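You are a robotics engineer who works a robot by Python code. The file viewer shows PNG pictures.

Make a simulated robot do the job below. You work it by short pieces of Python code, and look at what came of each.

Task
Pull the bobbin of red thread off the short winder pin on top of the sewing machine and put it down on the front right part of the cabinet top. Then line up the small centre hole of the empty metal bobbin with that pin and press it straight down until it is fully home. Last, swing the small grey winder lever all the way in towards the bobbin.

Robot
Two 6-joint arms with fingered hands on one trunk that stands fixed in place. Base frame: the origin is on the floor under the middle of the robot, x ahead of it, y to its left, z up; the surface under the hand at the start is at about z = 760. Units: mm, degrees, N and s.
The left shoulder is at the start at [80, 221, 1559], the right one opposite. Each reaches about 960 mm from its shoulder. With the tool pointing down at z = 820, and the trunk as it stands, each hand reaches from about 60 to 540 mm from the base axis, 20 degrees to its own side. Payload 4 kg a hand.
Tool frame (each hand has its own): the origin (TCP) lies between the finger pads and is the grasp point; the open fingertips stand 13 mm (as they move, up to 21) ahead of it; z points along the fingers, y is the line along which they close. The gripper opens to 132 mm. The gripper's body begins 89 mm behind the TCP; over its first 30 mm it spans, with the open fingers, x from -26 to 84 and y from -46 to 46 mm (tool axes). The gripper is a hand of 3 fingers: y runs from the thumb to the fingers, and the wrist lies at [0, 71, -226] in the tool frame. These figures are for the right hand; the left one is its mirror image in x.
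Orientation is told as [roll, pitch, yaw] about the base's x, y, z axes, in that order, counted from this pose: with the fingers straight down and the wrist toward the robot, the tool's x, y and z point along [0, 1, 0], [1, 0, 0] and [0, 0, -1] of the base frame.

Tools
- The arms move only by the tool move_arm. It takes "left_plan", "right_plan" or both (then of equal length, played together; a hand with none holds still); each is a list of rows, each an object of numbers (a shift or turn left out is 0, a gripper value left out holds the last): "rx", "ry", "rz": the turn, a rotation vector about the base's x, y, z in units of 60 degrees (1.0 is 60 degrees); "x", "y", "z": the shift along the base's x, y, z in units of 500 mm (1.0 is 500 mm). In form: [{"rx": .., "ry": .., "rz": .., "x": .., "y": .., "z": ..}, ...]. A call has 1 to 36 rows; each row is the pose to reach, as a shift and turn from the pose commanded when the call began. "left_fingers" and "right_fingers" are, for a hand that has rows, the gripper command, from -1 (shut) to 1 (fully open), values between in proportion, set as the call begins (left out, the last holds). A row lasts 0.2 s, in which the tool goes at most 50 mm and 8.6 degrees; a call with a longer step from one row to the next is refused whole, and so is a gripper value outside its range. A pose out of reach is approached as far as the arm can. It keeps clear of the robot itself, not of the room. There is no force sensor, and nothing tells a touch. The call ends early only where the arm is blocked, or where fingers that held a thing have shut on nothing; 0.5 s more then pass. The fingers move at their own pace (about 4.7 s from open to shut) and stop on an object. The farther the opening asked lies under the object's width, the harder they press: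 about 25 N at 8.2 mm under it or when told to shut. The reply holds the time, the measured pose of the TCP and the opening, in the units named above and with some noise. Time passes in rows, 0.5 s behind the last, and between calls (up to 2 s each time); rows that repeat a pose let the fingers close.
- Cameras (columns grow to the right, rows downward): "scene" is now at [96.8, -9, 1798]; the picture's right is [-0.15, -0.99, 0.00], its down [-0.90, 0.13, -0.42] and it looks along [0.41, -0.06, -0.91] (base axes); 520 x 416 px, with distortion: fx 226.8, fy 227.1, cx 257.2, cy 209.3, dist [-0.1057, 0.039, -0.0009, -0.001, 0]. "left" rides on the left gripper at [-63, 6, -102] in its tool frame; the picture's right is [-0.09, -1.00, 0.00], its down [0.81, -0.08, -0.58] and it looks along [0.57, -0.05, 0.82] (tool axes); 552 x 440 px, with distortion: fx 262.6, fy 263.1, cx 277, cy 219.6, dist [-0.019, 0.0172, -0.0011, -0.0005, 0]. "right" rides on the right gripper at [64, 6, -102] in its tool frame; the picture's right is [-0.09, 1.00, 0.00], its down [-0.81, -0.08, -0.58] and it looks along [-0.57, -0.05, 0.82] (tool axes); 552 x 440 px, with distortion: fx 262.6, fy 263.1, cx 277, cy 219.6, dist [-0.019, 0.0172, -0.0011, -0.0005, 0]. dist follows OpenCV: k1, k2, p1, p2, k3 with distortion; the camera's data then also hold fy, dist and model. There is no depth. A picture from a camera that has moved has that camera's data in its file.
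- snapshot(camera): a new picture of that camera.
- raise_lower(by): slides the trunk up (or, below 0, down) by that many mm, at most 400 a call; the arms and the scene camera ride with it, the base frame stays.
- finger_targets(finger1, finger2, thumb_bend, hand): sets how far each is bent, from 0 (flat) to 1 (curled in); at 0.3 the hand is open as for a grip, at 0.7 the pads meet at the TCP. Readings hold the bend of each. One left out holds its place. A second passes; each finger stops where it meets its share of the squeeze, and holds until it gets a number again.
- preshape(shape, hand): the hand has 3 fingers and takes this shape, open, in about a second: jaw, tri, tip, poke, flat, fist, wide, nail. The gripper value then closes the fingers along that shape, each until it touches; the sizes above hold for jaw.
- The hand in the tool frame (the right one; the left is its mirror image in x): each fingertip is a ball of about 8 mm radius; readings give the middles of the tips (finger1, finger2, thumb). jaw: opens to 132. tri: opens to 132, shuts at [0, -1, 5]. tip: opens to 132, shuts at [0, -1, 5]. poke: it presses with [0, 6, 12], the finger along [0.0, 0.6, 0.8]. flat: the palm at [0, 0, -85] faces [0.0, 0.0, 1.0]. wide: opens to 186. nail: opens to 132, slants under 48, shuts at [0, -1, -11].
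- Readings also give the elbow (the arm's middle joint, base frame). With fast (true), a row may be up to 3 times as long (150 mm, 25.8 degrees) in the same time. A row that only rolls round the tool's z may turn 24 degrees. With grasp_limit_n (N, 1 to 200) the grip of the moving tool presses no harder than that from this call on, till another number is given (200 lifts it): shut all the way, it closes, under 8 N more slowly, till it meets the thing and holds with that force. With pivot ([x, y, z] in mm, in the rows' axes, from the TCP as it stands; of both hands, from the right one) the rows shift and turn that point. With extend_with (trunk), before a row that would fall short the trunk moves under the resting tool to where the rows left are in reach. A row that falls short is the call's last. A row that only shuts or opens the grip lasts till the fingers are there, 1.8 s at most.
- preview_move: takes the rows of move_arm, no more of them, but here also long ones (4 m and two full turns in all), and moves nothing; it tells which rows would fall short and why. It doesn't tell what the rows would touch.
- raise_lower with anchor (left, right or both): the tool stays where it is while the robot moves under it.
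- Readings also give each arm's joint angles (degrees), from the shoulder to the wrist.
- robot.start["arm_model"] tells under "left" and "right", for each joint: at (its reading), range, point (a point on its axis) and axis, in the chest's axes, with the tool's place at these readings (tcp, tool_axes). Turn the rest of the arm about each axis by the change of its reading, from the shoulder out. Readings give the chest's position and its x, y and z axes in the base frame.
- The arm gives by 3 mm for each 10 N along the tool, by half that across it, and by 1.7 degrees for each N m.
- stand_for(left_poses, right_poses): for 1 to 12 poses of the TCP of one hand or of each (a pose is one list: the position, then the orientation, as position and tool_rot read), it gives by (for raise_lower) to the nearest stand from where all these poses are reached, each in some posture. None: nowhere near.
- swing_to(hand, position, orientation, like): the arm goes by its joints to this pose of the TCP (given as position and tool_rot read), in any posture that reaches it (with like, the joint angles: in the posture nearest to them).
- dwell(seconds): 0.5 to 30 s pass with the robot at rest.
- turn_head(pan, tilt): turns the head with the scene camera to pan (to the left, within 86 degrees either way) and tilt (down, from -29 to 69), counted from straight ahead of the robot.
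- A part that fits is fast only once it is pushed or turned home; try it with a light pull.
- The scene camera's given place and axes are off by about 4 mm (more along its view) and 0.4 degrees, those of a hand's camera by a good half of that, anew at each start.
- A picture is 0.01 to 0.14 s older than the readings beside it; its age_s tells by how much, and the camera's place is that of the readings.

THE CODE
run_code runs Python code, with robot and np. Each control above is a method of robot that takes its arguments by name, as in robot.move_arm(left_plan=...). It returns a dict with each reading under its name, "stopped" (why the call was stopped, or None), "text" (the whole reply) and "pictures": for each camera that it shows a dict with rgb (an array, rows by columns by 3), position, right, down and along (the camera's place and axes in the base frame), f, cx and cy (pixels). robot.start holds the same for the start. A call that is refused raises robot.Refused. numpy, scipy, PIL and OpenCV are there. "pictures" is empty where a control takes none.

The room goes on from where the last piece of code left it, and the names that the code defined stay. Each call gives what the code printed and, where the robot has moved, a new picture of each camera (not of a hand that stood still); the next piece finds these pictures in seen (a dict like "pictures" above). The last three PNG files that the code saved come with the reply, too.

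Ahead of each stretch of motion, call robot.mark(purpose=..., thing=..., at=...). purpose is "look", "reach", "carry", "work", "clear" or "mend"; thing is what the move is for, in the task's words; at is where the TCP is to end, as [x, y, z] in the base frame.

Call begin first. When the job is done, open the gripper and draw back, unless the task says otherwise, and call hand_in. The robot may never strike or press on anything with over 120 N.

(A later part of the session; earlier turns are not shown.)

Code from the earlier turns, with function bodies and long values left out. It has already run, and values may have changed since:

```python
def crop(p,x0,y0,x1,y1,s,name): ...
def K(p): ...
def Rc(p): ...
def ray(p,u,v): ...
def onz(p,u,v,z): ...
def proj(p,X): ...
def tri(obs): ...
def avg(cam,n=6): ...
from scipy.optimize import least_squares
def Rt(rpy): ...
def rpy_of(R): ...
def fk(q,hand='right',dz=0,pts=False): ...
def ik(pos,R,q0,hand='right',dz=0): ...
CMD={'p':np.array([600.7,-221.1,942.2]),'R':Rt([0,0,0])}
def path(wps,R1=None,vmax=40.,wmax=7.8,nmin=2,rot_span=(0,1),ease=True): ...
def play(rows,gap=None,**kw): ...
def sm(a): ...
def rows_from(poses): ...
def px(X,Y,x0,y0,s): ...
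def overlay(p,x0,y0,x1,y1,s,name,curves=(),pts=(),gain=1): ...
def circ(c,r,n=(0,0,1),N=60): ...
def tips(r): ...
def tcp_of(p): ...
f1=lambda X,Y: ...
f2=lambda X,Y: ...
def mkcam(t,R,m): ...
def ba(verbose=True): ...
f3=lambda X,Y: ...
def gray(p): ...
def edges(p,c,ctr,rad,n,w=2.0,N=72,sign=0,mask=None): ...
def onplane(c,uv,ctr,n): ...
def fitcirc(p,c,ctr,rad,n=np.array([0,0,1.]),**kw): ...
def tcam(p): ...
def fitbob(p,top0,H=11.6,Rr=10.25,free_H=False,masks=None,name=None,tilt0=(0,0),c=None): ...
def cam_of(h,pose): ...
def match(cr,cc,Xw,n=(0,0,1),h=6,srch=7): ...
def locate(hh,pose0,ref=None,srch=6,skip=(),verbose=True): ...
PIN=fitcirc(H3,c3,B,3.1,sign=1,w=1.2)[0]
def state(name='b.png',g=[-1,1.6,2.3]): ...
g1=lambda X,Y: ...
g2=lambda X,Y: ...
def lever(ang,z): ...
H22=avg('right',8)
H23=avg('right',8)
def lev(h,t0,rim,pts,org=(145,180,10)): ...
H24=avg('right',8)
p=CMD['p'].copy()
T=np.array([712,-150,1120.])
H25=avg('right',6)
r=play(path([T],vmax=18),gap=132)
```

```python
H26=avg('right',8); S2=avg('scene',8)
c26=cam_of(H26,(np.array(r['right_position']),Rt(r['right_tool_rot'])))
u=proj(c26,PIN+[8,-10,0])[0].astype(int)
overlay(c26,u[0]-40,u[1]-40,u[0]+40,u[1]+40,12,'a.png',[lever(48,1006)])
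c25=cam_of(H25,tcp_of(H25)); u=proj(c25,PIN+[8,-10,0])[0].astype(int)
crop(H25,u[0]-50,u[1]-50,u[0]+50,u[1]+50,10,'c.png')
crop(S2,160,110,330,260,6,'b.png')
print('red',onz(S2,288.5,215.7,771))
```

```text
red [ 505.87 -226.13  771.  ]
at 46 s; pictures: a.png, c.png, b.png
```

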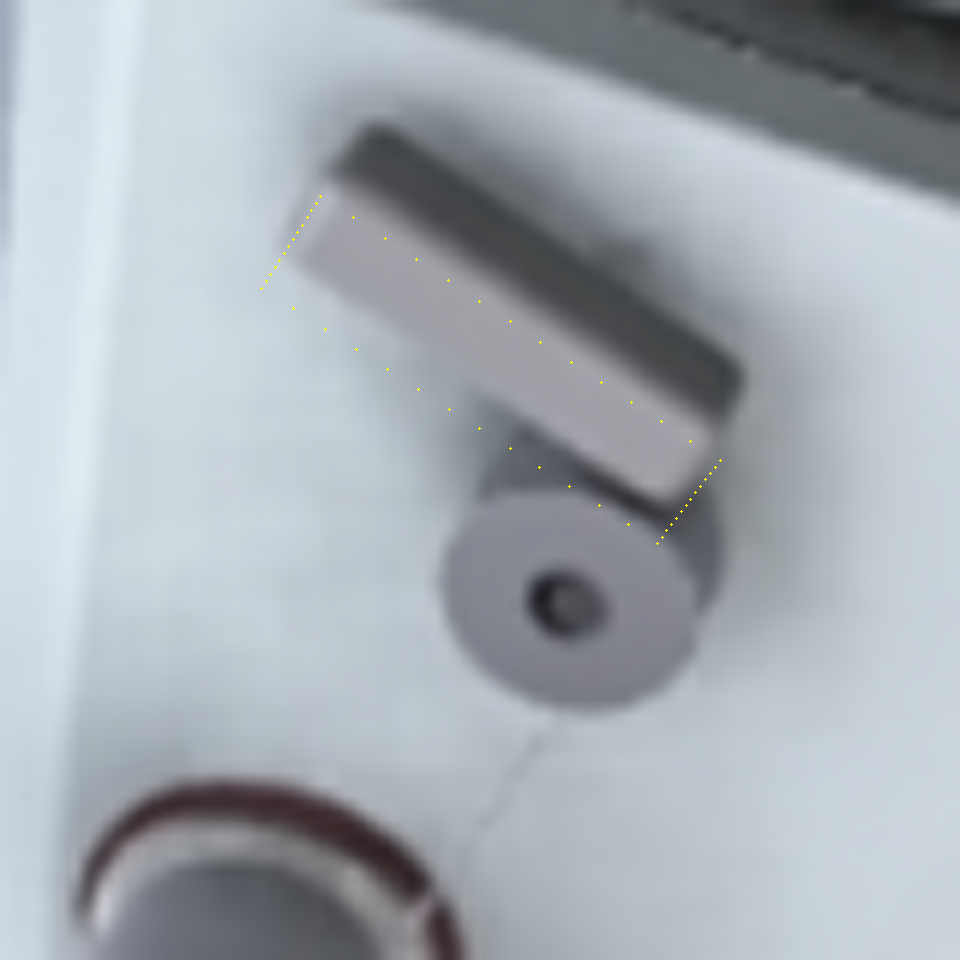

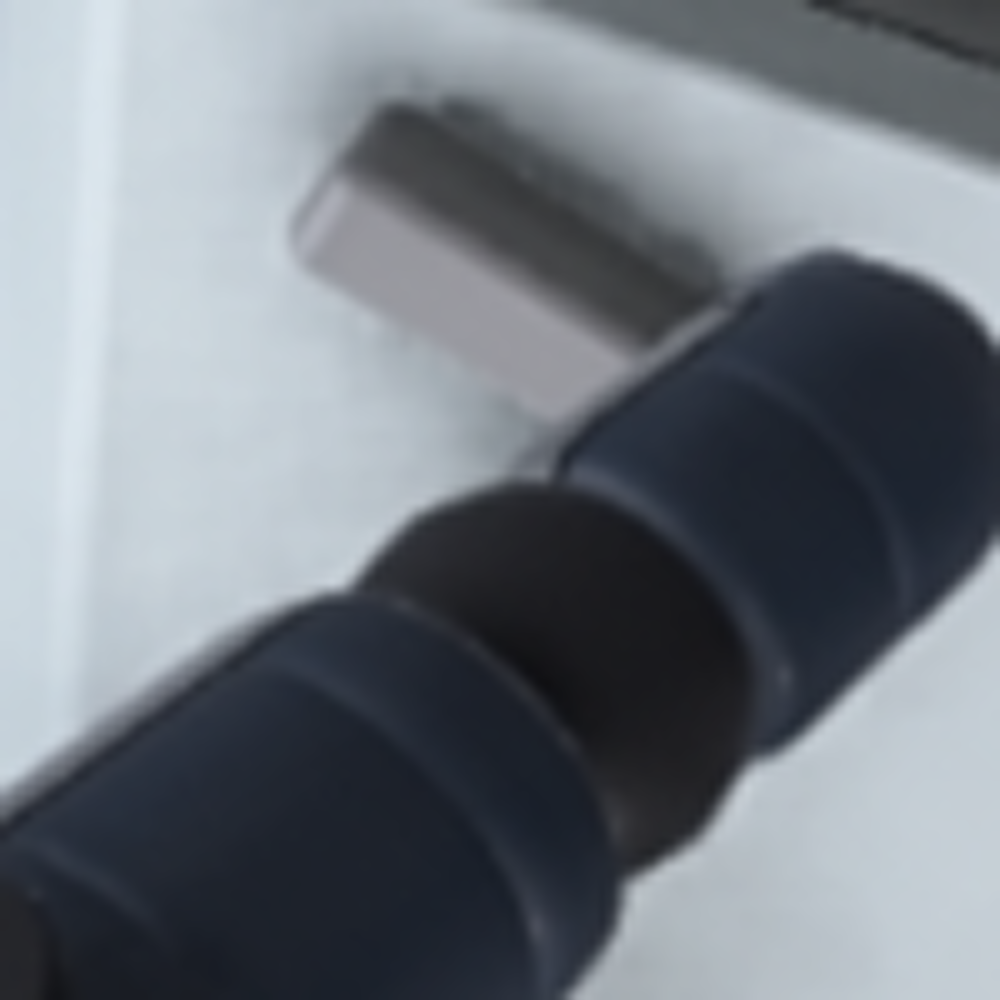

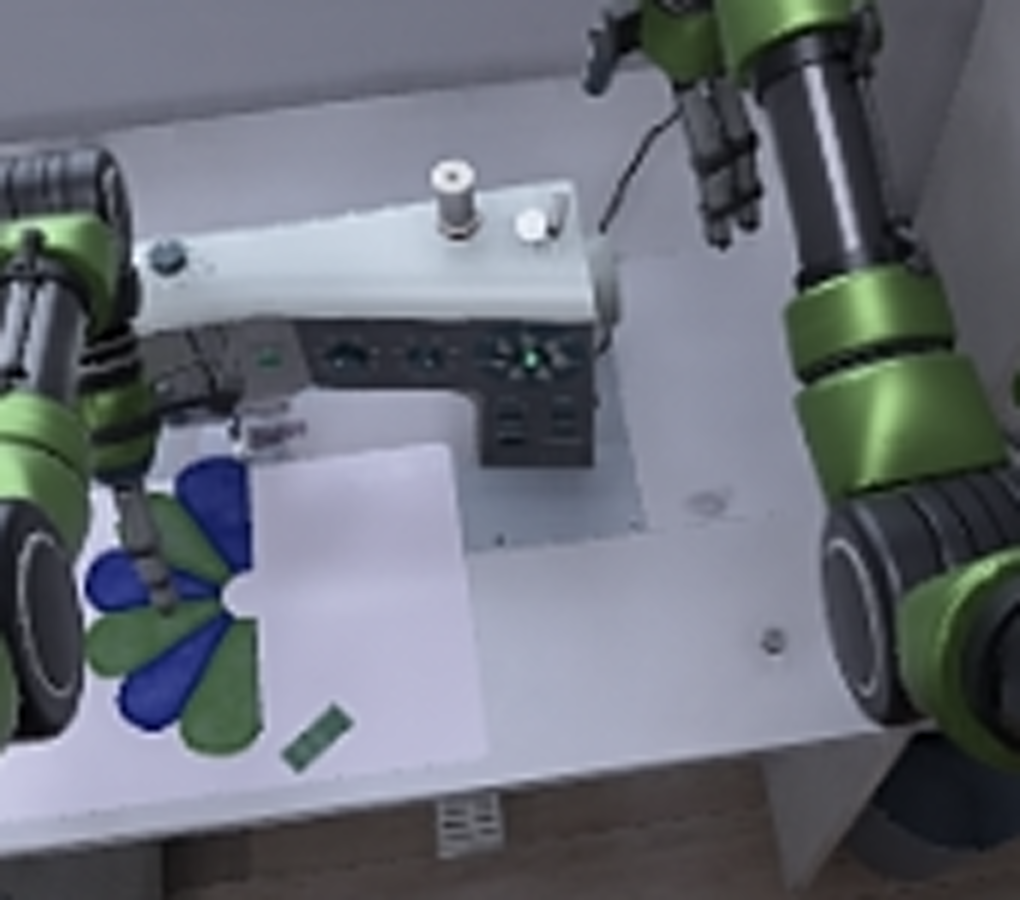

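Request:
hand_in()

```text
Handed in.
```

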